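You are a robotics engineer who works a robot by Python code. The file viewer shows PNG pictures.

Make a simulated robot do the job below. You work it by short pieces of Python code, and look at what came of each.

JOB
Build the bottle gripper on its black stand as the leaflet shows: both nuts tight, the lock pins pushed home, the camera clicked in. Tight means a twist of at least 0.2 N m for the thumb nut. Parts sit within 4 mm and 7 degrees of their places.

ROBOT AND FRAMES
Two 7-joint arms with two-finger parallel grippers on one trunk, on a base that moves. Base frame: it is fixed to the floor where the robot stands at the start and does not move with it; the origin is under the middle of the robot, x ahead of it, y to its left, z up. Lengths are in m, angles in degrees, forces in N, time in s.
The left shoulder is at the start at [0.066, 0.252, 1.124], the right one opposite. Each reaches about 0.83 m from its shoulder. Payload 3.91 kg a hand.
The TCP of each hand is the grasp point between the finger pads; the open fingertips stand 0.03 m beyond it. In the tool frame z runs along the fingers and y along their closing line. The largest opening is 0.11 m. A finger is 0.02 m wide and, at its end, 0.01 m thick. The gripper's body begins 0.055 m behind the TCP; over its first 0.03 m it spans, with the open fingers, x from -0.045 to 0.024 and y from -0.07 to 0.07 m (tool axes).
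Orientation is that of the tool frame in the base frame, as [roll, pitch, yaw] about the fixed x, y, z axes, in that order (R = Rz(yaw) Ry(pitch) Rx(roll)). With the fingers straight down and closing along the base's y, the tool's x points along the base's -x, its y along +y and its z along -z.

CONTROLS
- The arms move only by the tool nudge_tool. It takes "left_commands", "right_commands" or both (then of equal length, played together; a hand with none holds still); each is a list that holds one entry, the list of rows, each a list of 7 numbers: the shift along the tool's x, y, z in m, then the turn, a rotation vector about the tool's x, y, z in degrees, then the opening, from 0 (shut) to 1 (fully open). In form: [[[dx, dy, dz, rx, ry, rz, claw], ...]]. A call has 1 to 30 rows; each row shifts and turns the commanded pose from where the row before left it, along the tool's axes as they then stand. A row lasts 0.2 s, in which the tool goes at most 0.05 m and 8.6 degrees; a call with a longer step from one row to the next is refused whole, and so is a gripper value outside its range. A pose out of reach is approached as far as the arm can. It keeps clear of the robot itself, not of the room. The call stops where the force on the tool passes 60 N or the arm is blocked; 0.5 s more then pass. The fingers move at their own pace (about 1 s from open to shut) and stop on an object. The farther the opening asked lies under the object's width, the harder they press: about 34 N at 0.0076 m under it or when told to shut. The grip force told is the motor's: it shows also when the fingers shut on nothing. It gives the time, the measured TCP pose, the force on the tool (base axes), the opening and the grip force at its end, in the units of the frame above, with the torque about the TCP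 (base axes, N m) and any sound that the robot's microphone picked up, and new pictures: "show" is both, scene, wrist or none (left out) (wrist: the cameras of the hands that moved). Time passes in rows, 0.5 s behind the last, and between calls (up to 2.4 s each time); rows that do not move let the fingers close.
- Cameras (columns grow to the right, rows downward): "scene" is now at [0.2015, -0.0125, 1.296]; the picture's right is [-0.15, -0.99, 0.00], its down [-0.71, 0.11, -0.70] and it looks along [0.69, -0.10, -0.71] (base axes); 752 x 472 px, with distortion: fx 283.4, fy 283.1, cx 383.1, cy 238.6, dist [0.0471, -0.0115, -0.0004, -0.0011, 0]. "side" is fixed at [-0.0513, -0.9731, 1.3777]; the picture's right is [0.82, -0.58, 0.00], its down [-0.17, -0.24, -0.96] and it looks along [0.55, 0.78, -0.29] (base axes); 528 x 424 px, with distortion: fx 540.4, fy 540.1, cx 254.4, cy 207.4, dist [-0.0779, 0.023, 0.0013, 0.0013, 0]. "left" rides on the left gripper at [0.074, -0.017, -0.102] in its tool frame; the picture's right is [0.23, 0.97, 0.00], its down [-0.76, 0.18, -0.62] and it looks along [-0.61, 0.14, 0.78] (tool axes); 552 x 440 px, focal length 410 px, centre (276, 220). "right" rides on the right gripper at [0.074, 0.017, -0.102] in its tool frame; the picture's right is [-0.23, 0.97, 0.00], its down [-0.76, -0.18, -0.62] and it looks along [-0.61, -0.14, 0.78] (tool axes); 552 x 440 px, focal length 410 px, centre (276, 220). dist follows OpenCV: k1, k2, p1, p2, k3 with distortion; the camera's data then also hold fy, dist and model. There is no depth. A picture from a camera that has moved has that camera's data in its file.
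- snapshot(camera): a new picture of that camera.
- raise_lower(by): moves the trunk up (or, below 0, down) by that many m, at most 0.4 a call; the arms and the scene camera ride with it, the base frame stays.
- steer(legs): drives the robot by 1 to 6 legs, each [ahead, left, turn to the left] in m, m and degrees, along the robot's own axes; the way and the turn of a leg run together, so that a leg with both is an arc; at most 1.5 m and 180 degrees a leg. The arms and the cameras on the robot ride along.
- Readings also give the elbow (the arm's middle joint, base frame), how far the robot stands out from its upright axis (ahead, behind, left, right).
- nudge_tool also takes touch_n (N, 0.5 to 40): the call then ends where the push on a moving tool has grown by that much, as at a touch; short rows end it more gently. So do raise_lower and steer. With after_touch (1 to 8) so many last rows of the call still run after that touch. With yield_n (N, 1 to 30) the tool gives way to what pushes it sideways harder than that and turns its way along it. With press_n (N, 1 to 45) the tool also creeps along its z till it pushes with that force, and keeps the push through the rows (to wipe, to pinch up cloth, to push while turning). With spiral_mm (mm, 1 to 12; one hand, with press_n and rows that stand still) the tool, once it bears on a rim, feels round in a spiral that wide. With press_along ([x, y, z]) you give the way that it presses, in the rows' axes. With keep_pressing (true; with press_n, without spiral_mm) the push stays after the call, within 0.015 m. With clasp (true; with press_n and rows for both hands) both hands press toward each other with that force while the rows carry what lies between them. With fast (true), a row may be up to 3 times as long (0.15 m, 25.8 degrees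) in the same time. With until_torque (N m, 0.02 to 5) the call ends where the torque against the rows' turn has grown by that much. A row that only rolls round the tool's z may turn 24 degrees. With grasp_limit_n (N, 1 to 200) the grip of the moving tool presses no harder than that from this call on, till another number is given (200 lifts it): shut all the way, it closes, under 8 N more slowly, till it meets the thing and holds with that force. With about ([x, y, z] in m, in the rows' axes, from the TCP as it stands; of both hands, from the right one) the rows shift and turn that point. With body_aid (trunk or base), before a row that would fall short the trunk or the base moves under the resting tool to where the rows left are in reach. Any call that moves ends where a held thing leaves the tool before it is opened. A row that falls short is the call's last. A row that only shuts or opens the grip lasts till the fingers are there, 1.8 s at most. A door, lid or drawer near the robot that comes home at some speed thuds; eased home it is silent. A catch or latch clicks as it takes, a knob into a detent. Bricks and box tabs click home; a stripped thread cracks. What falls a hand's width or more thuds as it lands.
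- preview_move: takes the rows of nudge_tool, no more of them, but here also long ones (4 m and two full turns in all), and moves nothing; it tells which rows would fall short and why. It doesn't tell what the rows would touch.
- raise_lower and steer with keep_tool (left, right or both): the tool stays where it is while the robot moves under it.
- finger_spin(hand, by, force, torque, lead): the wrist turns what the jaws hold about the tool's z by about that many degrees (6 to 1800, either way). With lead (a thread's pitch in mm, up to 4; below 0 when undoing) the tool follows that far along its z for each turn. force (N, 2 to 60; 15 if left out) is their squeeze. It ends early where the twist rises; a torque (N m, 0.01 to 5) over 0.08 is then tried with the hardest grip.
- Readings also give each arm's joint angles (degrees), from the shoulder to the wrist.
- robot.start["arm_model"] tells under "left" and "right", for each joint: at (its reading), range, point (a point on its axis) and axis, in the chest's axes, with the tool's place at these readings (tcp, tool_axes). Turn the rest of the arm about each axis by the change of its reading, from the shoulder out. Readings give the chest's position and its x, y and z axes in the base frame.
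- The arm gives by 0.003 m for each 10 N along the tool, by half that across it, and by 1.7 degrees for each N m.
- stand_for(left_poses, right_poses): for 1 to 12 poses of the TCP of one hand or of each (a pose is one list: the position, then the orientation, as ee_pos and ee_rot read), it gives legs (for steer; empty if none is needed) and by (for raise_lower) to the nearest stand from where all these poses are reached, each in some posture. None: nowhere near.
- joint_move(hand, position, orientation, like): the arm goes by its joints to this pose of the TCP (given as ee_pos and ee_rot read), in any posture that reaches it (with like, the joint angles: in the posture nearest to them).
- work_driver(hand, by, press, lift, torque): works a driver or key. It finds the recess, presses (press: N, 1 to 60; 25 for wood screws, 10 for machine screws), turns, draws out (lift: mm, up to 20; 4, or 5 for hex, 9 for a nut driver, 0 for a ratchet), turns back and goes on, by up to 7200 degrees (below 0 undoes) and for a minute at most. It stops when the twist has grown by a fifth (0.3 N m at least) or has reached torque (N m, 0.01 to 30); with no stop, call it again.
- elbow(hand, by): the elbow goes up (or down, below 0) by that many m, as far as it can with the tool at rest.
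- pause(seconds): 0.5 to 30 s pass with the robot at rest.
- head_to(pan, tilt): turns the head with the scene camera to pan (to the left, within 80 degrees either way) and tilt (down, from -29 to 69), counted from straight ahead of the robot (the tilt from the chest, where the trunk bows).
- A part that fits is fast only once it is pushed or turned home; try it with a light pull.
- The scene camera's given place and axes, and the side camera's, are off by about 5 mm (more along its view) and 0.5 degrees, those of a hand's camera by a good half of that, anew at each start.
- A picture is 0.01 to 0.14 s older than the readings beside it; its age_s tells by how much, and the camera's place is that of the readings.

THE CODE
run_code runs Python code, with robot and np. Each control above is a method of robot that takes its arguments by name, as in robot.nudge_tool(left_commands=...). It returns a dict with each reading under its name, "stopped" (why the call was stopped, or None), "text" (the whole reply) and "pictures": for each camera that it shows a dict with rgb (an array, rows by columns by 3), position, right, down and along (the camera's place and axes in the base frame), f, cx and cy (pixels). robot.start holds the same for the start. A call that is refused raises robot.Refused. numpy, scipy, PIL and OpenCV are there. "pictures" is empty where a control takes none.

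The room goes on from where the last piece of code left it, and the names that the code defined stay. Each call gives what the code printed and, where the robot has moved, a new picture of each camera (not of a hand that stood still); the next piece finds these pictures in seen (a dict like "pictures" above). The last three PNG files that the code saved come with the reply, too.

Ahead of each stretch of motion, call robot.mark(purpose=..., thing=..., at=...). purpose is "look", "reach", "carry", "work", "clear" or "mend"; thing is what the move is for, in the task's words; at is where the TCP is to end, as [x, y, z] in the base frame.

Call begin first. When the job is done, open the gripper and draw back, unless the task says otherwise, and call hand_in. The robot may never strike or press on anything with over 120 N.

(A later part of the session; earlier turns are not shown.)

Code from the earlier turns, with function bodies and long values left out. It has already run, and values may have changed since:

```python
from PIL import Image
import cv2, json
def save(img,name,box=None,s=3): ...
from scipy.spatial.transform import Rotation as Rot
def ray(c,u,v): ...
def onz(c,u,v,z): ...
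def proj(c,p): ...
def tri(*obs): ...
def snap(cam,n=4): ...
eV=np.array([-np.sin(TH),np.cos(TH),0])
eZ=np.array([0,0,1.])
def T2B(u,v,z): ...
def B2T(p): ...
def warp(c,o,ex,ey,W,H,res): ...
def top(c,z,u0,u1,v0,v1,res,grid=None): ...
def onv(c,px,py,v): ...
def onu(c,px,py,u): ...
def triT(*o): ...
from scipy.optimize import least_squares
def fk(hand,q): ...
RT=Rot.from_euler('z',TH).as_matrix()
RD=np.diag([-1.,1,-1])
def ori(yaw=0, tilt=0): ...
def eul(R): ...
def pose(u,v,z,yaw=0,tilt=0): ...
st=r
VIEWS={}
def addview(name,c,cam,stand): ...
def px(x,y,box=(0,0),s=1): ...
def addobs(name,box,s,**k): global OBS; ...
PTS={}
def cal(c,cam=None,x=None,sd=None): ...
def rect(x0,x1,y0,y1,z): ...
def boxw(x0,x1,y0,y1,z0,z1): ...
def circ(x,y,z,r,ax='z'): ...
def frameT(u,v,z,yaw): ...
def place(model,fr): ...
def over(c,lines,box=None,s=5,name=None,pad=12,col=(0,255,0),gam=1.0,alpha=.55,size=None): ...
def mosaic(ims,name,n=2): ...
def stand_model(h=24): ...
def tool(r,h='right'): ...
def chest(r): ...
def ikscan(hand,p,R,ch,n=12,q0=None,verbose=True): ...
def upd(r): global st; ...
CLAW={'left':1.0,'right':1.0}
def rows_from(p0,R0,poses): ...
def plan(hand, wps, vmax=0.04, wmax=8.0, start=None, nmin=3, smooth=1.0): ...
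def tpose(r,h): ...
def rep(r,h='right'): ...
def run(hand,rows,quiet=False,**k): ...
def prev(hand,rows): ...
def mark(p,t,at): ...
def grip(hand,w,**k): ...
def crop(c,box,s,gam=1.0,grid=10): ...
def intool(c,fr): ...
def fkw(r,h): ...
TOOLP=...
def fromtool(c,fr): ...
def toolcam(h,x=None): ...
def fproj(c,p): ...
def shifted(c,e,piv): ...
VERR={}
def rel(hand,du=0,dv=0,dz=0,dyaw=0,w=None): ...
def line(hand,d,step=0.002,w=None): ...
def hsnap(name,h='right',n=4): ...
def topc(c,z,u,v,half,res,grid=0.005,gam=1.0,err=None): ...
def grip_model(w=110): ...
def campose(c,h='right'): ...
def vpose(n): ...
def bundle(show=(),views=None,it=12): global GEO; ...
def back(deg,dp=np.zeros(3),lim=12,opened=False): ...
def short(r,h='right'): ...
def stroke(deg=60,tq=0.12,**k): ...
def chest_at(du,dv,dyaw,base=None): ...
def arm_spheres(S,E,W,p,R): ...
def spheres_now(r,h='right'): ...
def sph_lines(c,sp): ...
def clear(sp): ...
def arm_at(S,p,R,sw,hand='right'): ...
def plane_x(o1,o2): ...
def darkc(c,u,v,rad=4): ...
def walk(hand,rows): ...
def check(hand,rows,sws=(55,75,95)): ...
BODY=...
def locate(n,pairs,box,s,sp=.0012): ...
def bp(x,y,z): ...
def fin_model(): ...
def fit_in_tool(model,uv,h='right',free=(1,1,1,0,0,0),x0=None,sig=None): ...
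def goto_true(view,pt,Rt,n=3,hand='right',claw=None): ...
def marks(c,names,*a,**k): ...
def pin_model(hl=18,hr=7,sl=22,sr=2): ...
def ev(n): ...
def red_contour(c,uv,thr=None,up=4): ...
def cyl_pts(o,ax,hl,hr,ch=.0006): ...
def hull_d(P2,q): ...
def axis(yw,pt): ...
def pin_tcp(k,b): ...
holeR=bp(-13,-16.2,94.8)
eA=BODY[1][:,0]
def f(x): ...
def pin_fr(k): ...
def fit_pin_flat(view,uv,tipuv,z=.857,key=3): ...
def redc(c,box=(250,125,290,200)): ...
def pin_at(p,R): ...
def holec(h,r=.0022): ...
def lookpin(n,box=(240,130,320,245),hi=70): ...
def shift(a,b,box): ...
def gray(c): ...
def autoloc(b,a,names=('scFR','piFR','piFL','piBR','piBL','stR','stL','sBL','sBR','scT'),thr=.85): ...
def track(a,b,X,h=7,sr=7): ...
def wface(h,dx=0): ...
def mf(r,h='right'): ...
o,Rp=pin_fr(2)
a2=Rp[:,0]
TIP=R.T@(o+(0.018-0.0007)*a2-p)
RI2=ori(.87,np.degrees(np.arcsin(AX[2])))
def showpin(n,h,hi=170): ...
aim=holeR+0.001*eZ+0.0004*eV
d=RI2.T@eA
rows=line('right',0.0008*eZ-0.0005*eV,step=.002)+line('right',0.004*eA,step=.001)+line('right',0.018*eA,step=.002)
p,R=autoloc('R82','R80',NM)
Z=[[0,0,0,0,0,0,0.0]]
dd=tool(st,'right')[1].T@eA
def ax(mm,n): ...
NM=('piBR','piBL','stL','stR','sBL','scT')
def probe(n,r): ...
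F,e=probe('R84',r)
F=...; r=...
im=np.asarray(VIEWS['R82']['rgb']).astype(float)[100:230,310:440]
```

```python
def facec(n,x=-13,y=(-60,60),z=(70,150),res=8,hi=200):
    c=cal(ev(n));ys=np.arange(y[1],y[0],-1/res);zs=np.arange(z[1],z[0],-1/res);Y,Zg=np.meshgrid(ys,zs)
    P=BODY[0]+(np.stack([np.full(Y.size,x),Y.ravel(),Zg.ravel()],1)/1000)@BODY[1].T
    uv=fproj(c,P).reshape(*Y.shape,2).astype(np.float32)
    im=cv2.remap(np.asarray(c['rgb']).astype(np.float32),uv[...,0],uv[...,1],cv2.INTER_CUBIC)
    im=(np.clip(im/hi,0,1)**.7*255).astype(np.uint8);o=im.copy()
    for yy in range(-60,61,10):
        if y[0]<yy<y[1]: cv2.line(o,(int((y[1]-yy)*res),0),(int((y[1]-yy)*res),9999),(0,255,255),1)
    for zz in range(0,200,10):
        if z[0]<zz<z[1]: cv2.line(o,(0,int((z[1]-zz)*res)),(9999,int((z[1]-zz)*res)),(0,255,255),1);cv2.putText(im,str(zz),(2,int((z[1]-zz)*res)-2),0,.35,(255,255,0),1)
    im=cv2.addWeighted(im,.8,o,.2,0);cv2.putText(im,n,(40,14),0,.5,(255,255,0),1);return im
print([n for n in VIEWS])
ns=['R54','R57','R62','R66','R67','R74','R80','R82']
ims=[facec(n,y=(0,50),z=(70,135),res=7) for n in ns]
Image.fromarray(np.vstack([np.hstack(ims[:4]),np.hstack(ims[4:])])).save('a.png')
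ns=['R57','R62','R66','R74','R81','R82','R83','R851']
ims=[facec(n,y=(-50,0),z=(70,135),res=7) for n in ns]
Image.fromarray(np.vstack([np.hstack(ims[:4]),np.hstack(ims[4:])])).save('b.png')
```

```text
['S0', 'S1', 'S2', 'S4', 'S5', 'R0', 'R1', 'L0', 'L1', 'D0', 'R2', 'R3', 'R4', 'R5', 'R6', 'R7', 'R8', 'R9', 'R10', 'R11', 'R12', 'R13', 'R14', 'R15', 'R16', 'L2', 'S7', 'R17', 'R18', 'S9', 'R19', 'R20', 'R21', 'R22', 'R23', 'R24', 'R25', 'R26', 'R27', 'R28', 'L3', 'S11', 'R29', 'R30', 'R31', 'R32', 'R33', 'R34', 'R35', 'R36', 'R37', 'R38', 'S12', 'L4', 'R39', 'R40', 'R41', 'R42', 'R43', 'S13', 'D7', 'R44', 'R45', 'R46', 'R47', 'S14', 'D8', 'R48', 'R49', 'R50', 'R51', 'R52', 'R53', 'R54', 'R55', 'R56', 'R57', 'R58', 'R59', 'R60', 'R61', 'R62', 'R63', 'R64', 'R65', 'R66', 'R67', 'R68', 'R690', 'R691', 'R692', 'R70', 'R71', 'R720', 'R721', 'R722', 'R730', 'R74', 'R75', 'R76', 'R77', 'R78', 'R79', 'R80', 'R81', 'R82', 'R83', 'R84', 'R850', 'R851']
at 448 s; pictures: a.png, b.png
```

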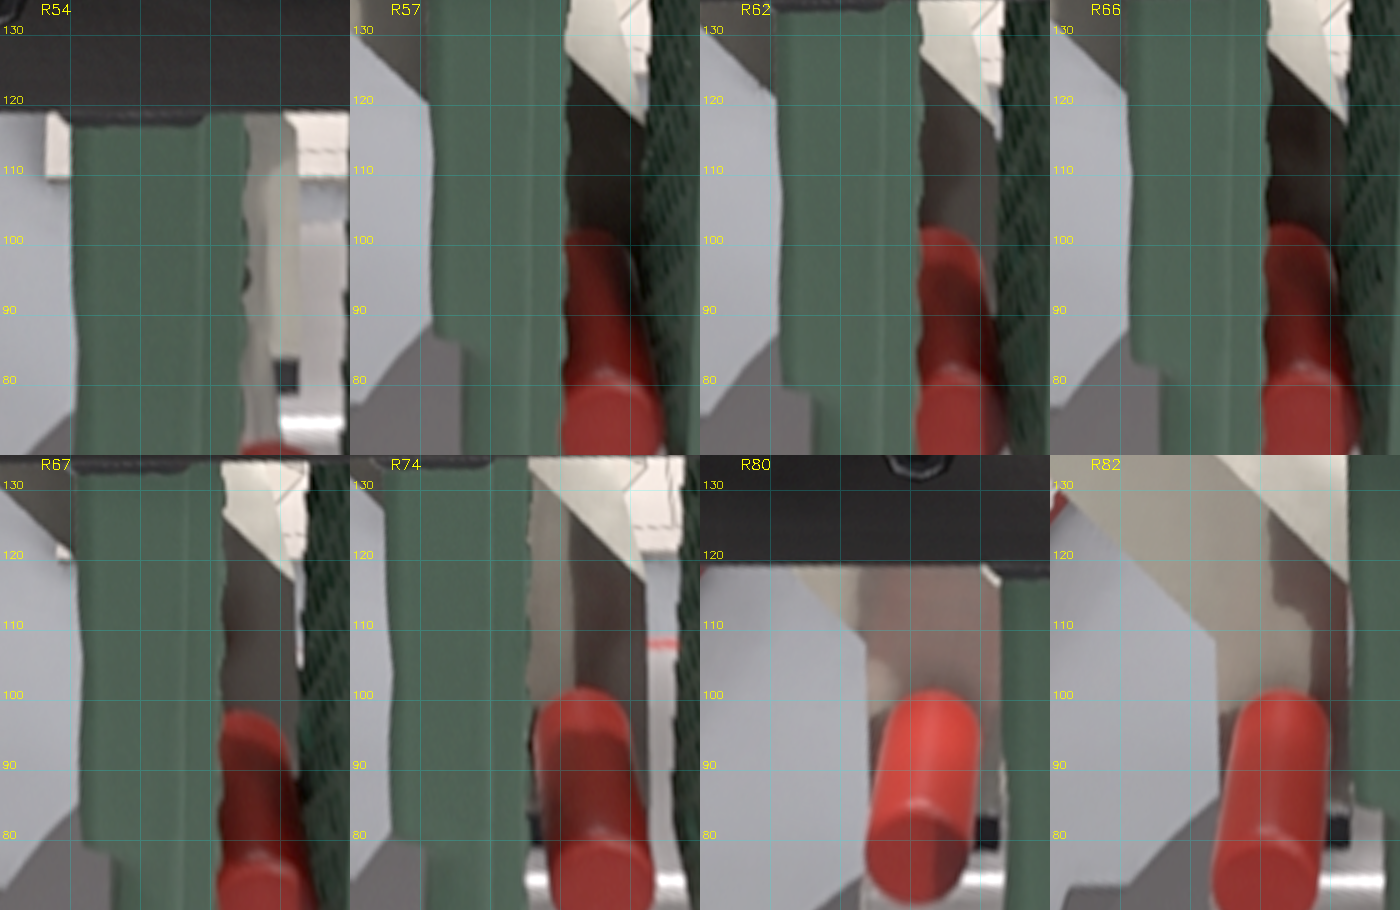

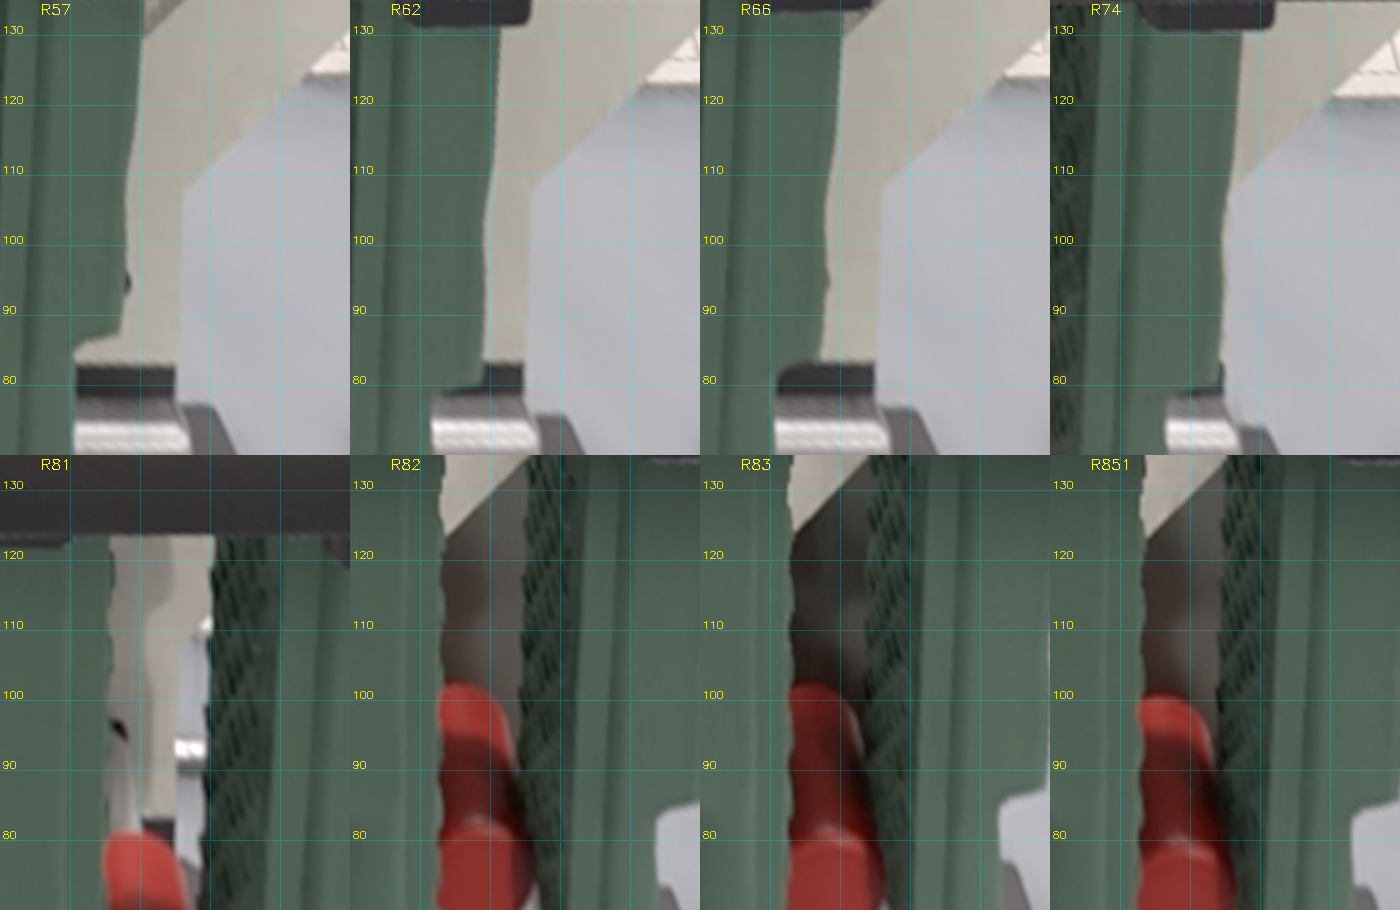

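```python
def leaf(c,res=3.2):
    c=cal(c) if 'cam' in c else c
    o_=T2B(.398,.517,.851);ex=-eV;ez=T2B(.5455,.517,1.115)-o_;Lh=np.linalg.norm(ez);ez/=Lh
    xs=np.arange(0,420,1/res);zs=np.arange(Lh*1000,0,-1/res);X,Zg=np.meshgrid(xs,zs)
    P=o_+X.reshape(-1,1)/1000*ex+Zg.reshape(-1,1)/1000*ez
    uv=fproj(c,P).reshape(*X.shape,2).astype(np.float32)
    return cv2.remap(np.asarray(c['rgb']).astype(np.float32),uv[...,0],uv[...,1],cv2.INTER_CUBIC).clip(0,255).astype(np.uint8)
for n,c in VIEWS.items():
    P=T2B(.50,.14,1.02);uv=fproj(cal(c),P[None])[0];H,W=c['rgb'].shape[:2];d=P-np.array(c['position'])
    if 0<uv[0]<W and 0<uv[1]<H and d@np.array(c['along'])>0: print(n,uv.round(),round(c['f']/np.linalg.norm(d)/1000*abs(d@T2B(.87,0,-.49))/np.linalg.norm(d),2))
c=snap('scene',12);c['cam']='scene'
Image.fromarray(leaf(c)).save('a.png')
import glob;print(glob.glob('*.png'))
```

```text
S0 [ 74. 304.] 0.52
S1 [435. 271.] 0.59
S4 [470. 317.] 0.5
S5 [194. 282.] 0.48
L0 [483. 108.] 0.89
L1 [265.  44.] 0.74
D0 [114. 193.] 0.26
S7 [313. 241.] 0.54
S9 [470. 284.] 0.49
S11 [414. 269.] 0.53
R36 [407. 363.] 0.19
R37 [425. 413.] 0.12
S12 [304. 240.] 0.54
L4 [63.  6.] 0.65
S13 [304. 240.] 0.54
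D7 [114. 193.] 0.26
S14 [304. 240.] 0.54
D8 [114. 193.] 0.26
['a.png', 'c.png', 'b.png']
at 448 s; pictures: a.png
```

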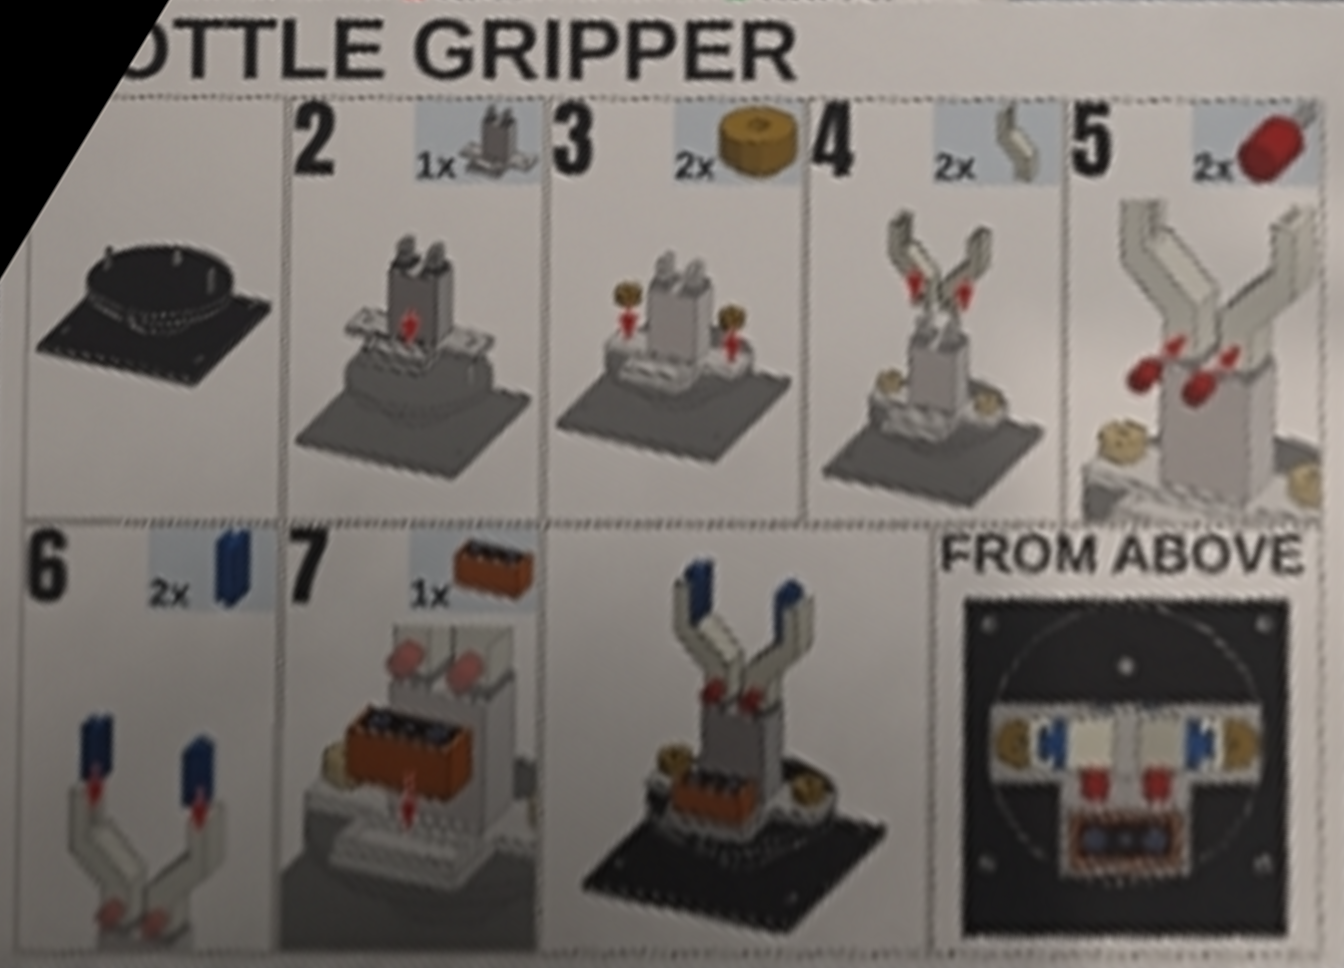

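```python
print(st['right_finger_force'])
r=run('right',ax(3,2),quiet=True)
r=grip('right',0.019,quiet=True)
r=run('right',line('right',-0.006*eA-0.0018*eZ,step=.0035),quiet=True)
r=grip('right',0,grasp_limit_n=30)
def probe(n,r,ref=None):
    c=hsnap(n,n=6);p,R=autoloc(n,'R82',NM);e=B2T(p+R@TIP-holeR)*1000;print('   F',mf(r).round(2),'M',B2T(np.array(r['right_moment'])).round(2),'tip',e.round(2),'pin',ref and shift(ref,n,(262,153,284,178)),[l for l in r['text'].split('\n') if 'sound' in l or 'click' in l]);return mf(r),e
F,e=probe('R86',r)
r=run('right',ax(9.5,5)+Z*3,quiet=True);F,e=probe('R87',r,'R86')
r=run('right',ax(F[0]/2.05+0.3,4)+Z*3,quiet=True);F,e=probe('R88',r,'R86')
r=run('right',ax(-1.1,1)+Z*4,quiet=True);F,e=probe('R89',r,'R86')
ims=[facec(n,y=(-35,35),z=(65,130),res=5) for n in ('R86','R87','R88','R89')]
Image.fromarray(np.hstack(ims)).save('a.png')
```

```text
24.2
t 451.8 right [ 0.519  -0.0679  1.0199] [ 0.5  7.8 -0.1] F [-0.3  0.9  0.3] M [0.04 0.02 0.01] w 0.0127 gf 25.4 q [79.8, 46.1, -59.2, 111.6, 70.0, -102.4, 56.5] elb [ 0.31 -0.3   1.13] stop None
    ['left_mean force: [-0.05, 0.03, 0.06]', 'right_mean force: [-0.47, 0.03, 0.01]', "right joints allow a turn about the tool's z of: [120.0, -230.0]"]
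6 R86 true [ 0.5185 -0.0667  1.0199] [ 0.54  7.83 -0.07] err [-0.5  1.2  0. ] res [0.1 0.1 0.2 0.1 0.2 0.3]
   F [-0.43  0.19  0.01] M [0.04 0.02 0.01] tip [14.31  0.04  0.36] pin None []
6 R87 true [ 0.5205 -0.0662  1.0196] [ 0.82  6.87 -0.12] err [-1.1 -0.5  0.2] res [0.1 0.1 0.1 0.2 0.2 0.1]
   F [-17.62   0.3    3.34] M [ 0.02  0.39 -0.02] tip [15.82  0.61 -0.56] pin [-1.9  -1.77] []
6 R88 true [ 0.52   -0.0661  1.0193] [ 0.59  7.9  -0.07] err [-1.1  0.9  0.4] res [0.1 0.1 0.2 0.2 0.2 0.1]
   F [-0.29 -0.32 -0.09] M [-0.02  0.01  0.05] tip [15.82  0.6  -0.21] pin [-1.87 -1.79] []
6 R89 true [ 0.5187 -0.0662  1.0194] [ 0.61  7.99 -0.01] err [-0.5  0.  -0.2] res [0.1 0.1 0.1 0.  0.1 0.1]
   F [1.01 1.49 0.12] M [ 0.05 -0.05 -0.01] tip [14.51  0.54 -0.09] pin [-1.81 -1.77] []
at 456 s; pictures: scene, side, a.png
```

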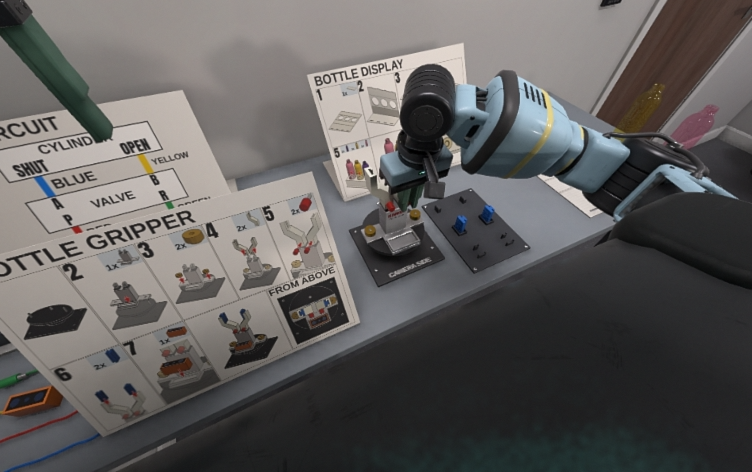

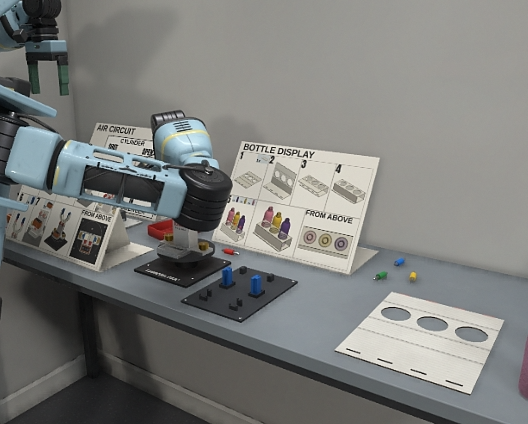

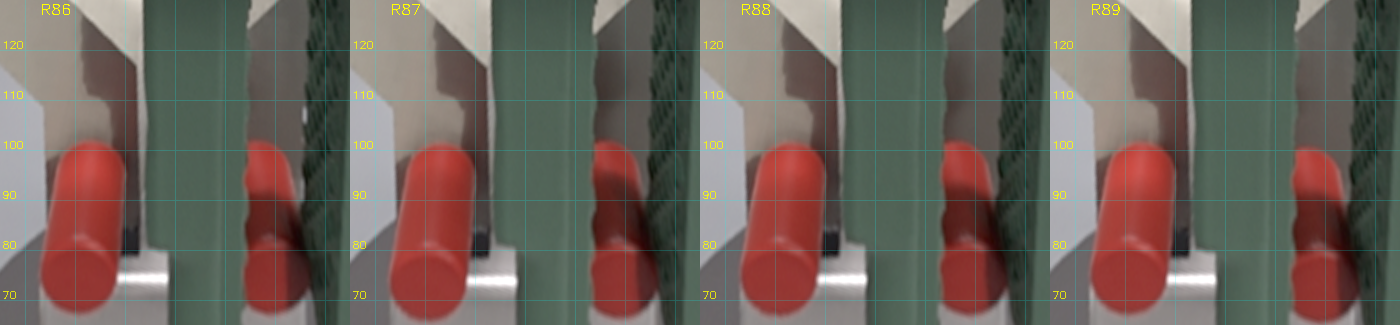

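```python
r=run('right',ax(7,4)+Z+ax(-4.3,2),quiet=True)
mark('clear','second lock pin',tool(st,'right')[0]-0.03*eA)
r=grip('right',0.0195);F,e=probe('R90',r)
marks(VIEWS['R75'],['scFR','stR','scBR','sBR','tBR','q2t','g1','e2'],'c.png',(0,0,552,280),2.5)
def padcrop(n,v0,size=420):
    c=ev(n);P=np.array([T2B(.505+a,v0+b,z) for a in(-.017,.017) for b in(-.013,.013) for z in(.856,.902)]);uv=fproj(cal(c),P);H,W=c['rgb'].shape[:2]
    m=uv.mean(0);h=int(np.abs(uv-m).max())+2
    if not(0<m[0]<W and 0<m[1]<H) or (P[0]-c['position'])@c['along']<0: return None
    box=(int(m[0])-h,int(m[1])-h);s=size/(2*h)
    M=np.array([[s,0,(-box[0]+.5)*s-.5],[0,s,(-box[1]+.5)*s-.5]]);im=cv2.warpAffine(np.asarray(c['rgb']).astype(np.float32),M,(size,size),flags=cv2.INTER_CUBIC)
    im=(np.clip(im/220,0,1)**.7*255).astype(np.uint8);bl=((im[...,2].astype(int)-im[...,0])>60).mean()
    cv2.putText(im,n,(4,14),0,.5,(255,255,0),1);return im,box,s,bl
for v0,nm in((-.21,'a.png'),(-.29,'b.png')):
    out=[(n,padcrop(n,v0,340)) for n in VIEWS if n[0]=='R'];out=[(n,o_) for n,o_ in out if o_ and o_[3]>.1]
    out.sort(key=lambda t:-t[1][3]/t[1][2]);print([(n,round(o_[2],1),round(o_[3],2),n in VERR) for n,o_ in out])
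    ims=[o_[0] for n,o_ in out[:12]];ims+=[ims[0]*0]*(12-len(ims))
    Image.fromarray(np.vstack([np.hstack(ims[i:i+4]) for i in(0,4,8)])).save(nm)
```

```text
t 458.4 right [ 0.522  -0.0665  1.0185] [ 0.8  7.7 -0.3] F [ 0.5  0.3 -0.2] M [0.01 0.05 0.02] w 0.0192 gf 0.0 q [79.9, 45.5, -59.2, 110.7, 69.8, -102.7, 55.9] elb [ 0.32 -0.3   1.13] stop None
    ['left_mean force: [-0.25, -0.24, 0.21]', 'right_mean force: [-1.17, -0.16, 0.68]', "right joints allow a turn about the tool's z of: [120.0, -230.0]"]
6 R90 true [ 0.5216 -0.0661  1.0192] [ 0.79  7.69 -0.29] err [-0.4  0.4  0.7] res [0.1 0.1 0.3 0.2 0.1 0.1]
   F [-1.15  0.25  0.68] M [0.01 0.05 0.02] tip [17.35  0.65 -0.44] pin None []
[('R44', 2.4, np.float64(0.19), False), ('R30', 1.9, np.float64(0.13), False), ('R45', 2.2, np.float64(0.15), False), ('R29', 1.9, np.float64(0.13), False), ('R31', 2.3, np.float64(0.15), True), ('R80', 3.0, np.float64(0.18), True), ('R81', 2.9, np.float64(0.17), True), ('R43', 3.3, np.float64(0.19), True), ('R42', 3.3, np.float64(0.18), False), ('R89', 2.7, np.float64(0.13), True), ('R28', 3.3, np.float64(0.16), True), ('R86', 2.7, np.float64(0.13), True), ('R87', 2.7, np.float64(0.13), True), ('R82', 2.7, np.float64(0.12), True), ('R88', 2.7, np.float64(0.12), True), ('R83', 2.7, np.float64(0.12), True), ('R84', 2.7, np.float64(0.12), True), ('R851', 2.7, np.float64(0.12), True), ('R850', 2.7, np.float64(0.12), True), ('R90', 2.7, np.float64(0.11), True), ('R75', 3.3, np.float64(0.14), False), ('R38', 3.3, np.float64(0.13), True), ('R1', 7.1, np.float64(0.11), True)]
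[('R35', 1.9, np.float64(0.13), False), ('R42', 3.3, np.float64(0.19), False), ('R43', 3.3, np.float64(0.19), True), ('R75', 3.3, np.float64(0.18), False), ('R34', 3.2, np.float64(0.15), True), ('R2', 5.2, np.float64(0.23), True), ('R0', 6.5, np.float64(0.13), True), ('R1', 7.4, np.float64(0.14), True)]
at 458 s; pictures: scene, right, side, c.png, a.png, b.png
```

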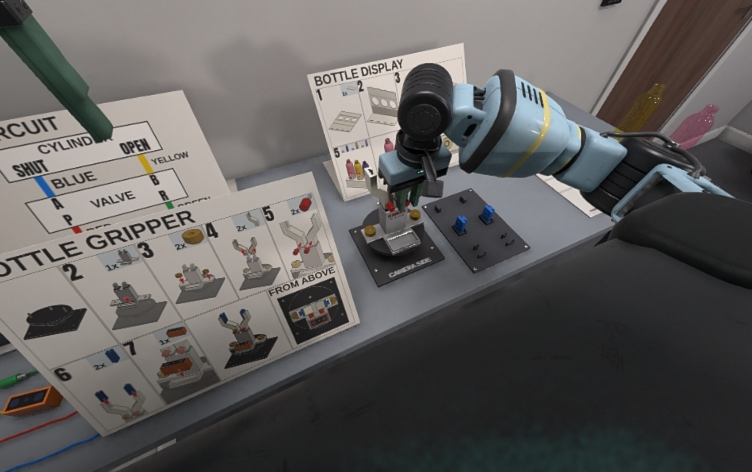

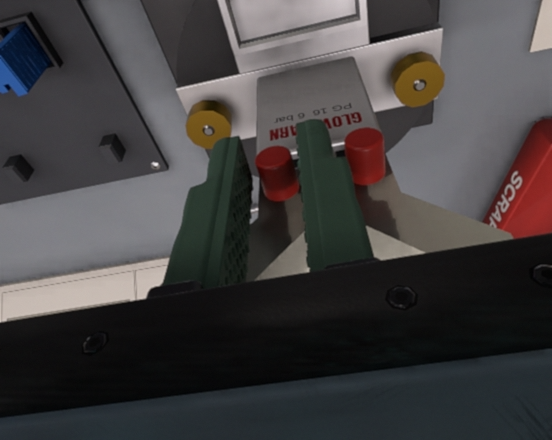

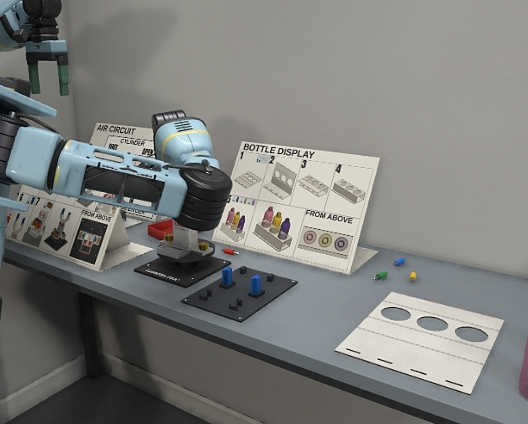

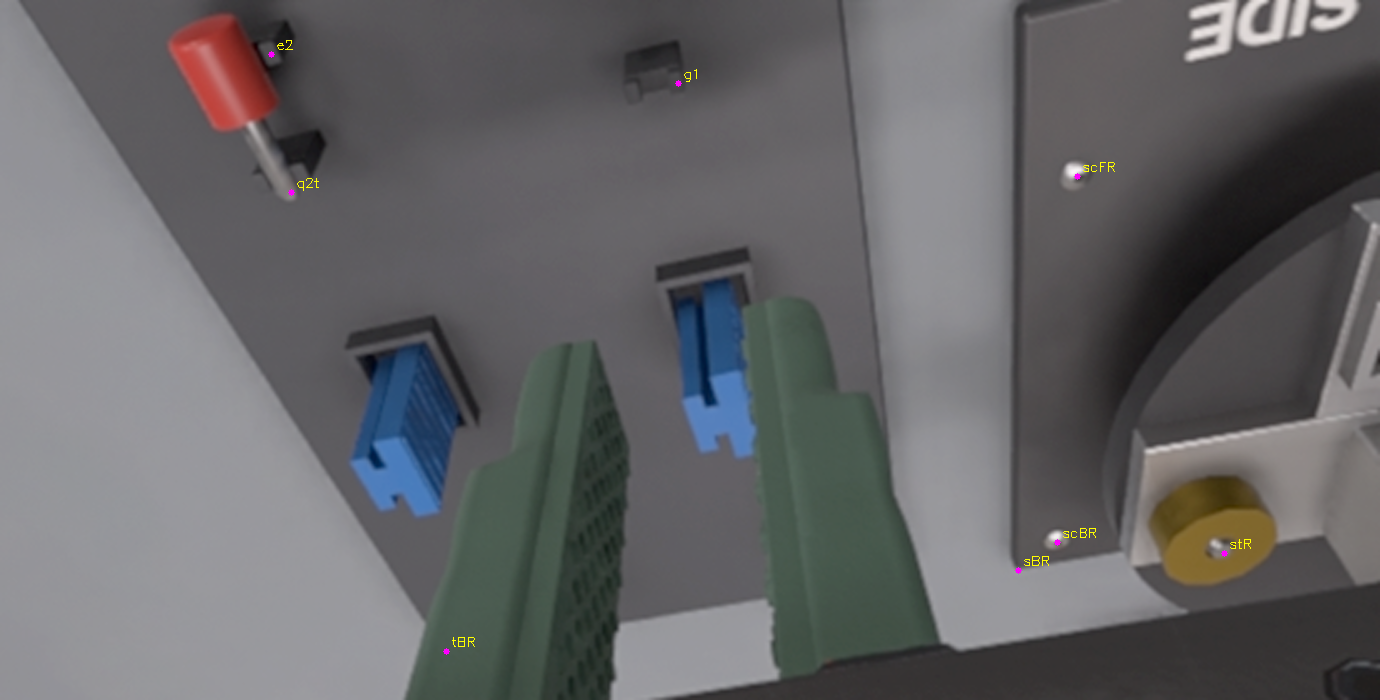

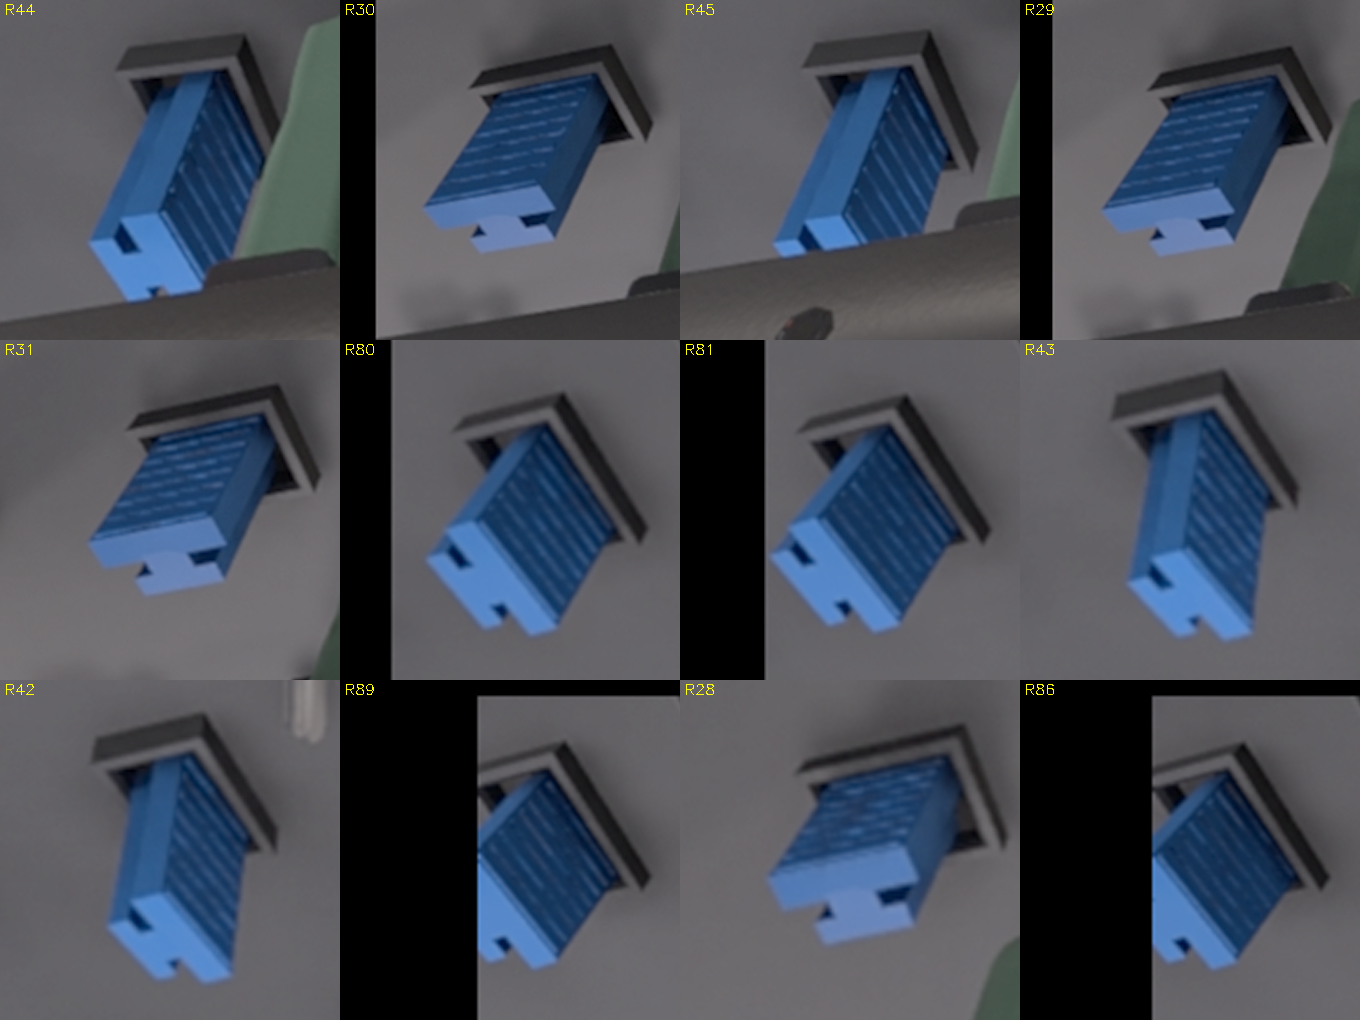

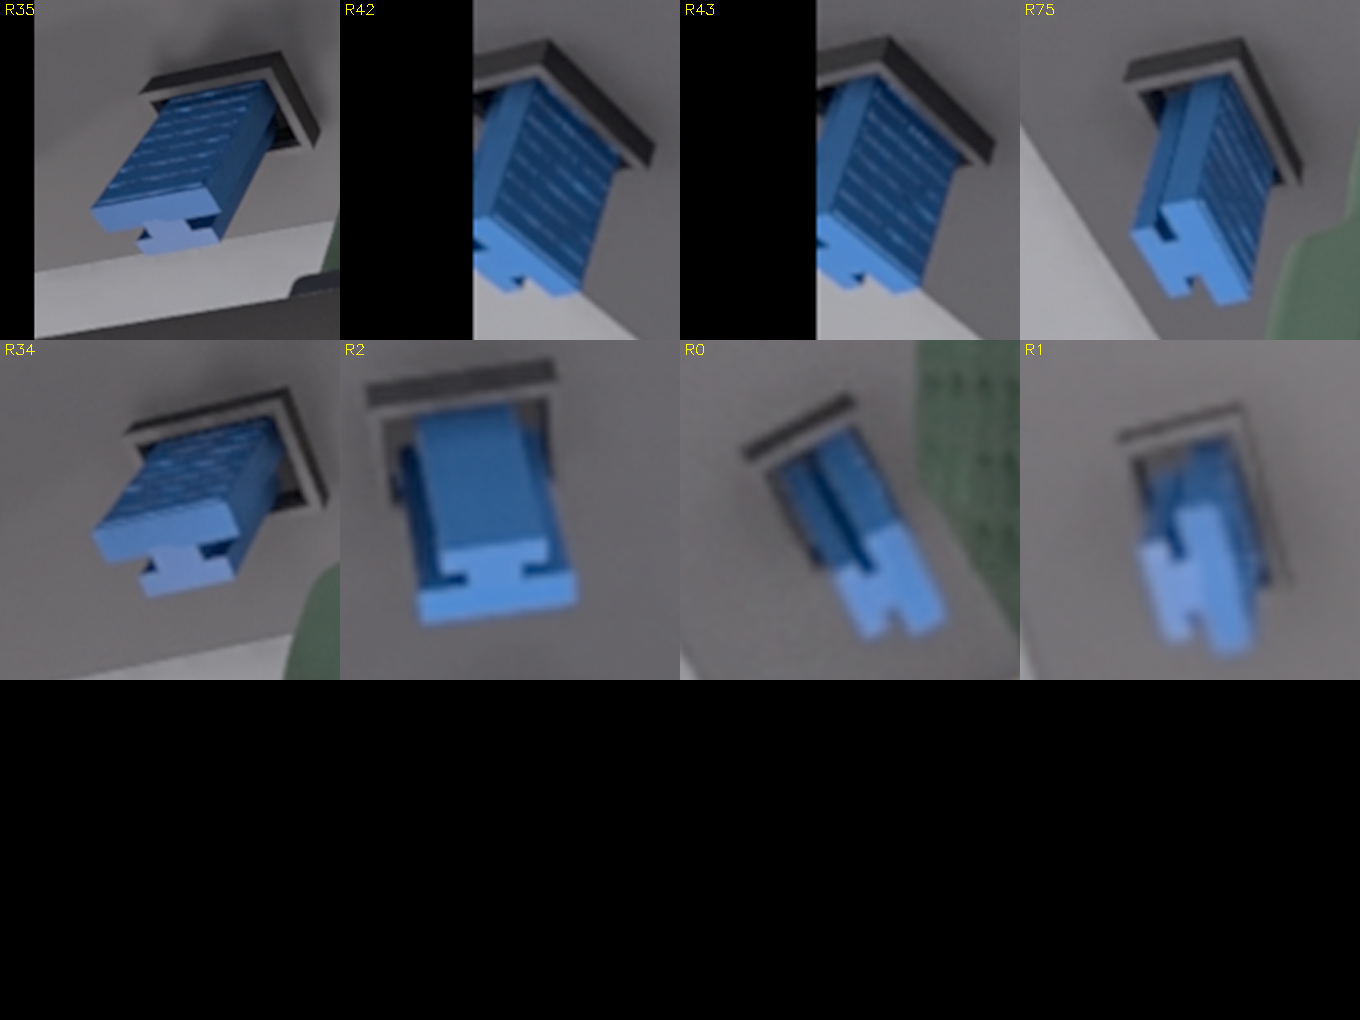

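```python
locate('R75',[(PTS['scFR'],(1075,178)),(PTS['scBR'],(1056,541)),(PTS['stR'],(1218,549)),(PTS['sBR'],(1017,567)),(o-.016*a2,(203,34)),(o+.0173*a2,(288,192))],(0,0),2.5)
PK={1:{'R31':[(88,204),(210,175),(107,228),(226,206),(146,256),(225,240)],'R80':[(132,178),(219,288),(105,187),(193,297),(86,221),(147,290)],'R43':[(164,207),(234,292),(132,215),(203,301),(107,243),(158,298)],'R28':[(87,200),(223,162),(105,230),(237,199),(145,265),(234,245)]},
2:{'R75':[(177,198),(232,299),(141,204),(197,305),(110,233),(151,297)],'R34':[(93,191),(222,158),(111,221),(239,194),(149,258),(236,238)],'R2':[(578,264),(423,286),(575,230),(418,250),(546,197),(438,210)]}}
def padfr(x): return frameT(x[0]/1000,x[1]/1000,x[2]/1000,x[3])
def f(x):
    a,t,b,d=x[:4];M=np.array([[-a,t,0],[a,t,0],[-a,0,0],[a,0,0],[-b,-d,0],[b,-d,0]])/1000;out=[]
    for k,v0 in((1,-.21),(2,-.29)):
        y=x[2+3*k:5+3*k];o_,R_=padfr([y[0],y[1],x[4],y[2]])
        for n,q in PK[k].items():
            box,s=BS[k,n];out.append((fproj(CE[n],o_+M@R_.T)-np.array([px(*w,box,s) for w in q])).ravel())
    return np.concatenate(out)
BS={(k,n):padcrop(n,v0,340)[1:3] for k,v0 in((1,-.21),(2,-.29)) for n in PK[k] if n!='R75'}
e_=VERR.pop('R75');BS[2,'R75']=padcrop('R75',-.29,340)[1:3];VERR['R75']=e_
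CE={n:cal(ev(n)) for k in PK for n in PK[k]}
s_=least_squares(f,[12,6,8,7,900,505,-210,1,505,-290,1]);print(s_.x.round(2),np.std(s_.fun));x=s_.x
PAD={1:[x[5],x[6],x[4],x[7]],2:[x[8],x[9],x[4],x[10]]}
def pad_model(a=12,t=6,b=7.8,d=7,h=3.6,c=4,H=45):
    pr=np.array([[-a,t],[a,t],[a,0],[c,0],[c,-d+h],[b,-d+h],[b,-d],[-b,-d],[-b,-d+h],[-c,-d+h],[-c,0],[-a,0],[-a,t]],float)
    return [np.c_[pr,np.full(len(pr),z)] for z in(0,-H)]+[np.array([[*q,0],[*q,-H]]) for q in pr[[0,1,2,6,7,11]]]
ims=[over(ev(n),place(pad_model(*x[:4]),padfr(PAD[k])),size=440,gam=.7,pad=4) for k,n in((1,'R31'),(1,'R80'),(1,'R43'),(2,'R75'),(2,'R34'),(2,'R2'))]
mosaic(ims,'a.png',3)
```

```text
R75 true [ 0.4508 -0.2105  0.9852] [0.97 7.85 0.09] err [0.  0.7 0.6] res [1.6 0.4 1.2 0.9 0.7 1.4]
[  12.04    6.26    8.08    7.45  898.77  509.51 -210.      2.87  498.05 -289.1     1.68] 14.341471975367702
at 458 s; pictures: a.png
```

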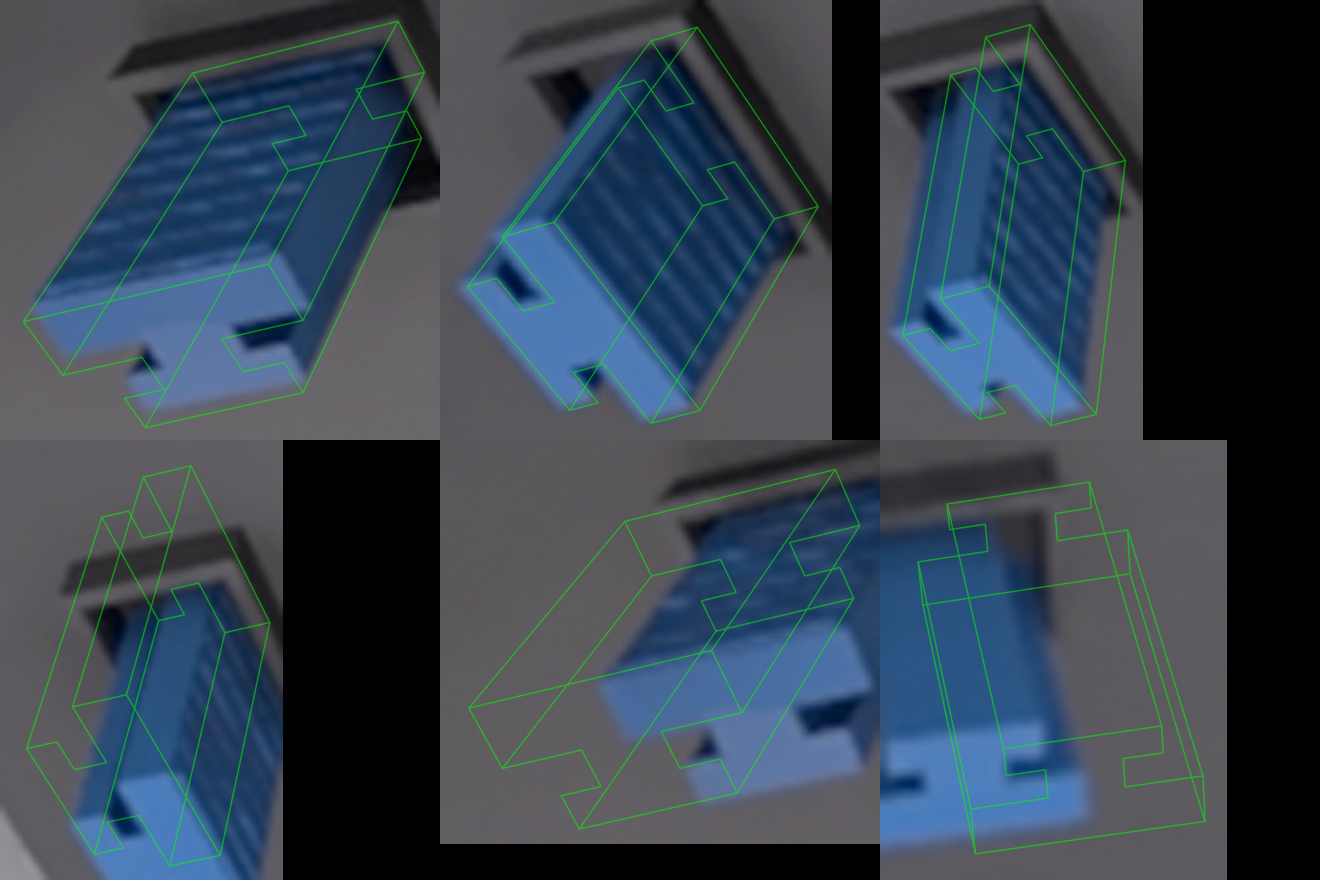

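```python
PK[2]['R2']=[(a-340,b) for a,b in PK[2]['R2']]
s_=least_squares(f,[12,6,8,7,900,505,-210,1,505,-290,1]);print(s_.x.round(2),np.std(s_.fun));x=s_.x
PAD={1:[x[5],x[6],x[4],x[7]],2:[x[8],x[9],x[4],x[10]]};PD=x[:4].copy()
ims=[over(ev(n),place(pad_model(*x[:4],H=41),padfr(PAD[k])),size=440,gam=.7,pad=4) for k,n in((1,'R31'),(1,'R80'),(1,'R43'),(2,'R75'),(2,'R34'),(2,'R2'))]
mosaic(ims,'a.png',3)
print({n:(B2T(TOOLP[n][0]).round(3).tolist(),Rot.from_matrix(RT.T@TOOLP[n][1]@RD).as_euler('ZYX',degrees=True).round().tolist(),n in VERR) for n in ['R%d'%i for i in range(28,44)] if n in TOOLP})
```

```text
[  12.19    6.36    8.18    7.56  897.15  509.31 -210.6     2.82  510.19 -289.84    1.24] 0.9525019963791796
{'R28': ([0.59, -0.198, 1.001], [-89.0, 0.0, 0.0], True), 'R29': ([0.588, -0.198, 0.901], [-89.0, 0.0, 0.0], False), 'R30': ([0.588, -0.198, 0.9], [-89.0, 0.0, 0.0], False), 'R31': ([0.588, -0.197, 0.933], [-89.0, 0.0, 0.0], True), 'R32': ([0.553, -0.065, 1.064], [-89.0, 0.0, 0.0], True), 'R33': ([0.553, -0.064, 1.028], [-89.0, -2.0, 0.0], False), 'R34': ([0.59, -0.279, 0.996], [-89.0, 2.0, 0.0], True), 'R35': ([0.59, -0.277, 0.902], [-89.0, 2.0, 0.0], False), 'R36': ([0.55, -0.036, 1.063], [91.0, -0.0, 0.0], True), 'R37': ([0.552, -0.034, 1.029], [91.0, -0.0, 0.0], False), 'R38': ([0.411, -0.213, 0.972], [1.0, -20.0, -0.0], True), 'R39': ([0.407, -0.213, 0.912], [1.0, -20.0, -0.0], True), 'R40': ([0.41, -0.213, 0.897], [1.0, -20.0, 0.0], False), 'R41': ([0.409, -0.213, 0.898], [1.0, -20.0, 0.0], False), 'R42': ([0.443, -0.112, 1.0], [0.0, -20.0, 0.0], False), 'R43': ([0.443, -0.112, 1.0], [1.0, -19.0, 0.0], True)}
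at 458 s; pictures: a.png
```

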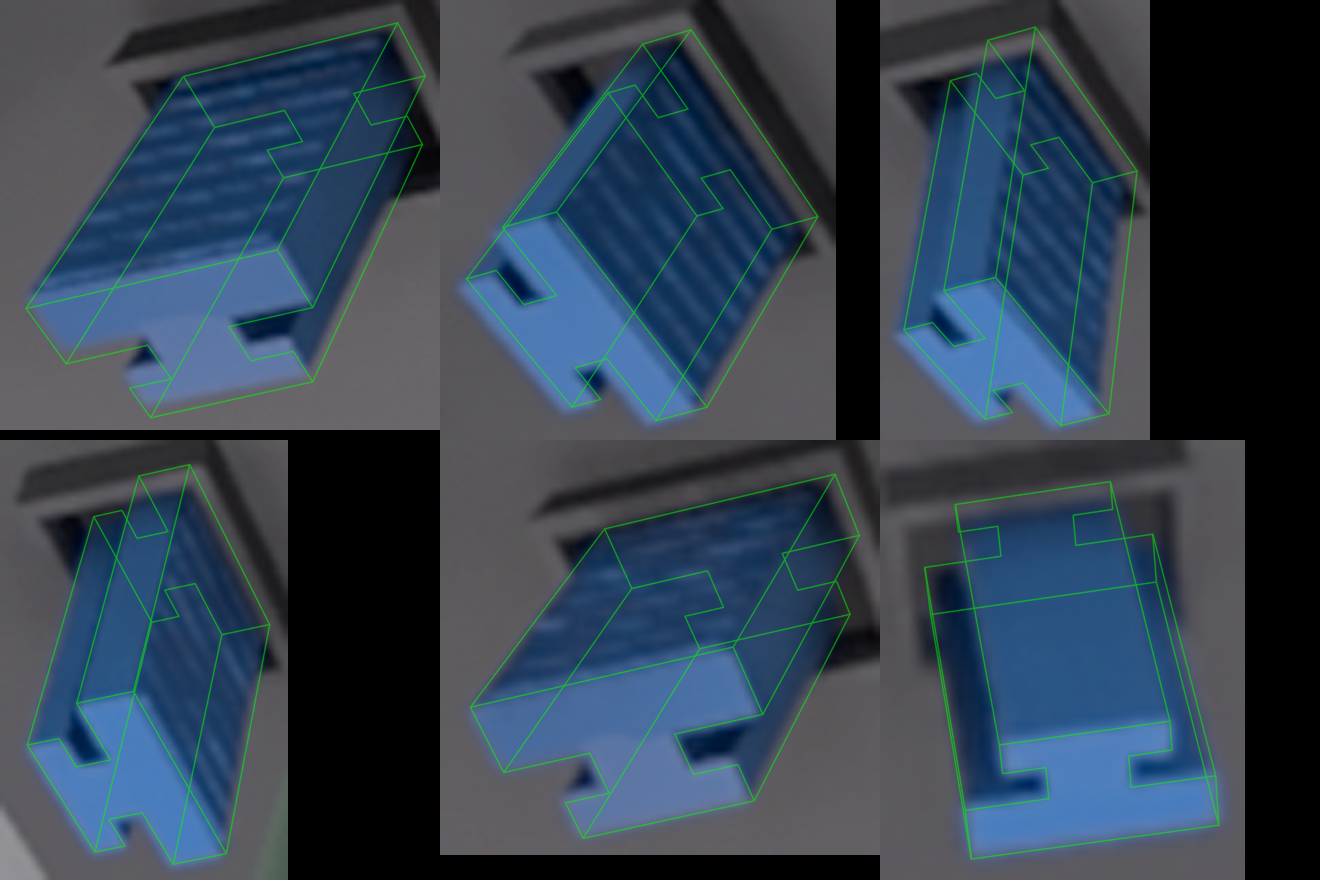

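```python
slotR=bp(0,-16-26-3-0.7,175);slotL=bp(0,16+26+2.5+0.7,175)
for nm,p_,R_ in(('R',slotR+.07*eZ,ori(.87,0)),('Rt',slotR+.07*eZ,ori(.87,12)),('L',slotL+.07*eZ,ori(180.87,0)),('Lt',slotL+.07*eZ,ori(180.87,-10))):
    print(nm,B2T(p_).round(3),robot.stand_for(right_poses=[list(map(float,p_))+list(map(float,eul(R_)))])['text'][:300])
p0,R0=tool(st,'right')
o1,R1=padfr(PAD[1]);g1=o1+R1@np.array([0,-.0006,.0225])
rows=rows_from(p0,R0,[(p0-.035*eA,R0,.2),(T2B(.49,-.2,1.0),ori(2,0),.2),(g1,ori(2,0),.2),(g1+.2*eZ,ori(2,0),.2),(slotR+.07*eZ,ori(.87,0),.2),(slotR+.03*eZ,ori(.87,0),.2)])
print(robot.preview_move(right_commands=[rows])['text'])
rows=rows_from(p0,R0,[(p0-.035*eA,R0,.2),(T2B(.49,-.2,1.0),ori(2,0),.2),(g1-.08*eV,ori(2,0),.2),(g1-.08*eV+.1*eZ,ori(40,0),.2),(g1+.23*eZ,ori(130,0),.2),(slotL+.07*eZ,ori(180.87,0),.2),(slotL+.03*eZ,ori(180.87,0),.2)])
print(robot.preview_move(right_commands=[rows])['text'])
```

```text
R [ 0.553 -0.096  1.144] legs: []
by: 0.0
Rt [ 0.553 -0.096  1.144] legs: []
by: 0.0
L [ 0.552 -0.005  1.144] legs: []
by: 0.0
Lt [ 0.552 -0.005  1.144] legs: []
by: 0.0
every row is in reach
every row is in reach
at 458 s; pictures: scene, side
```

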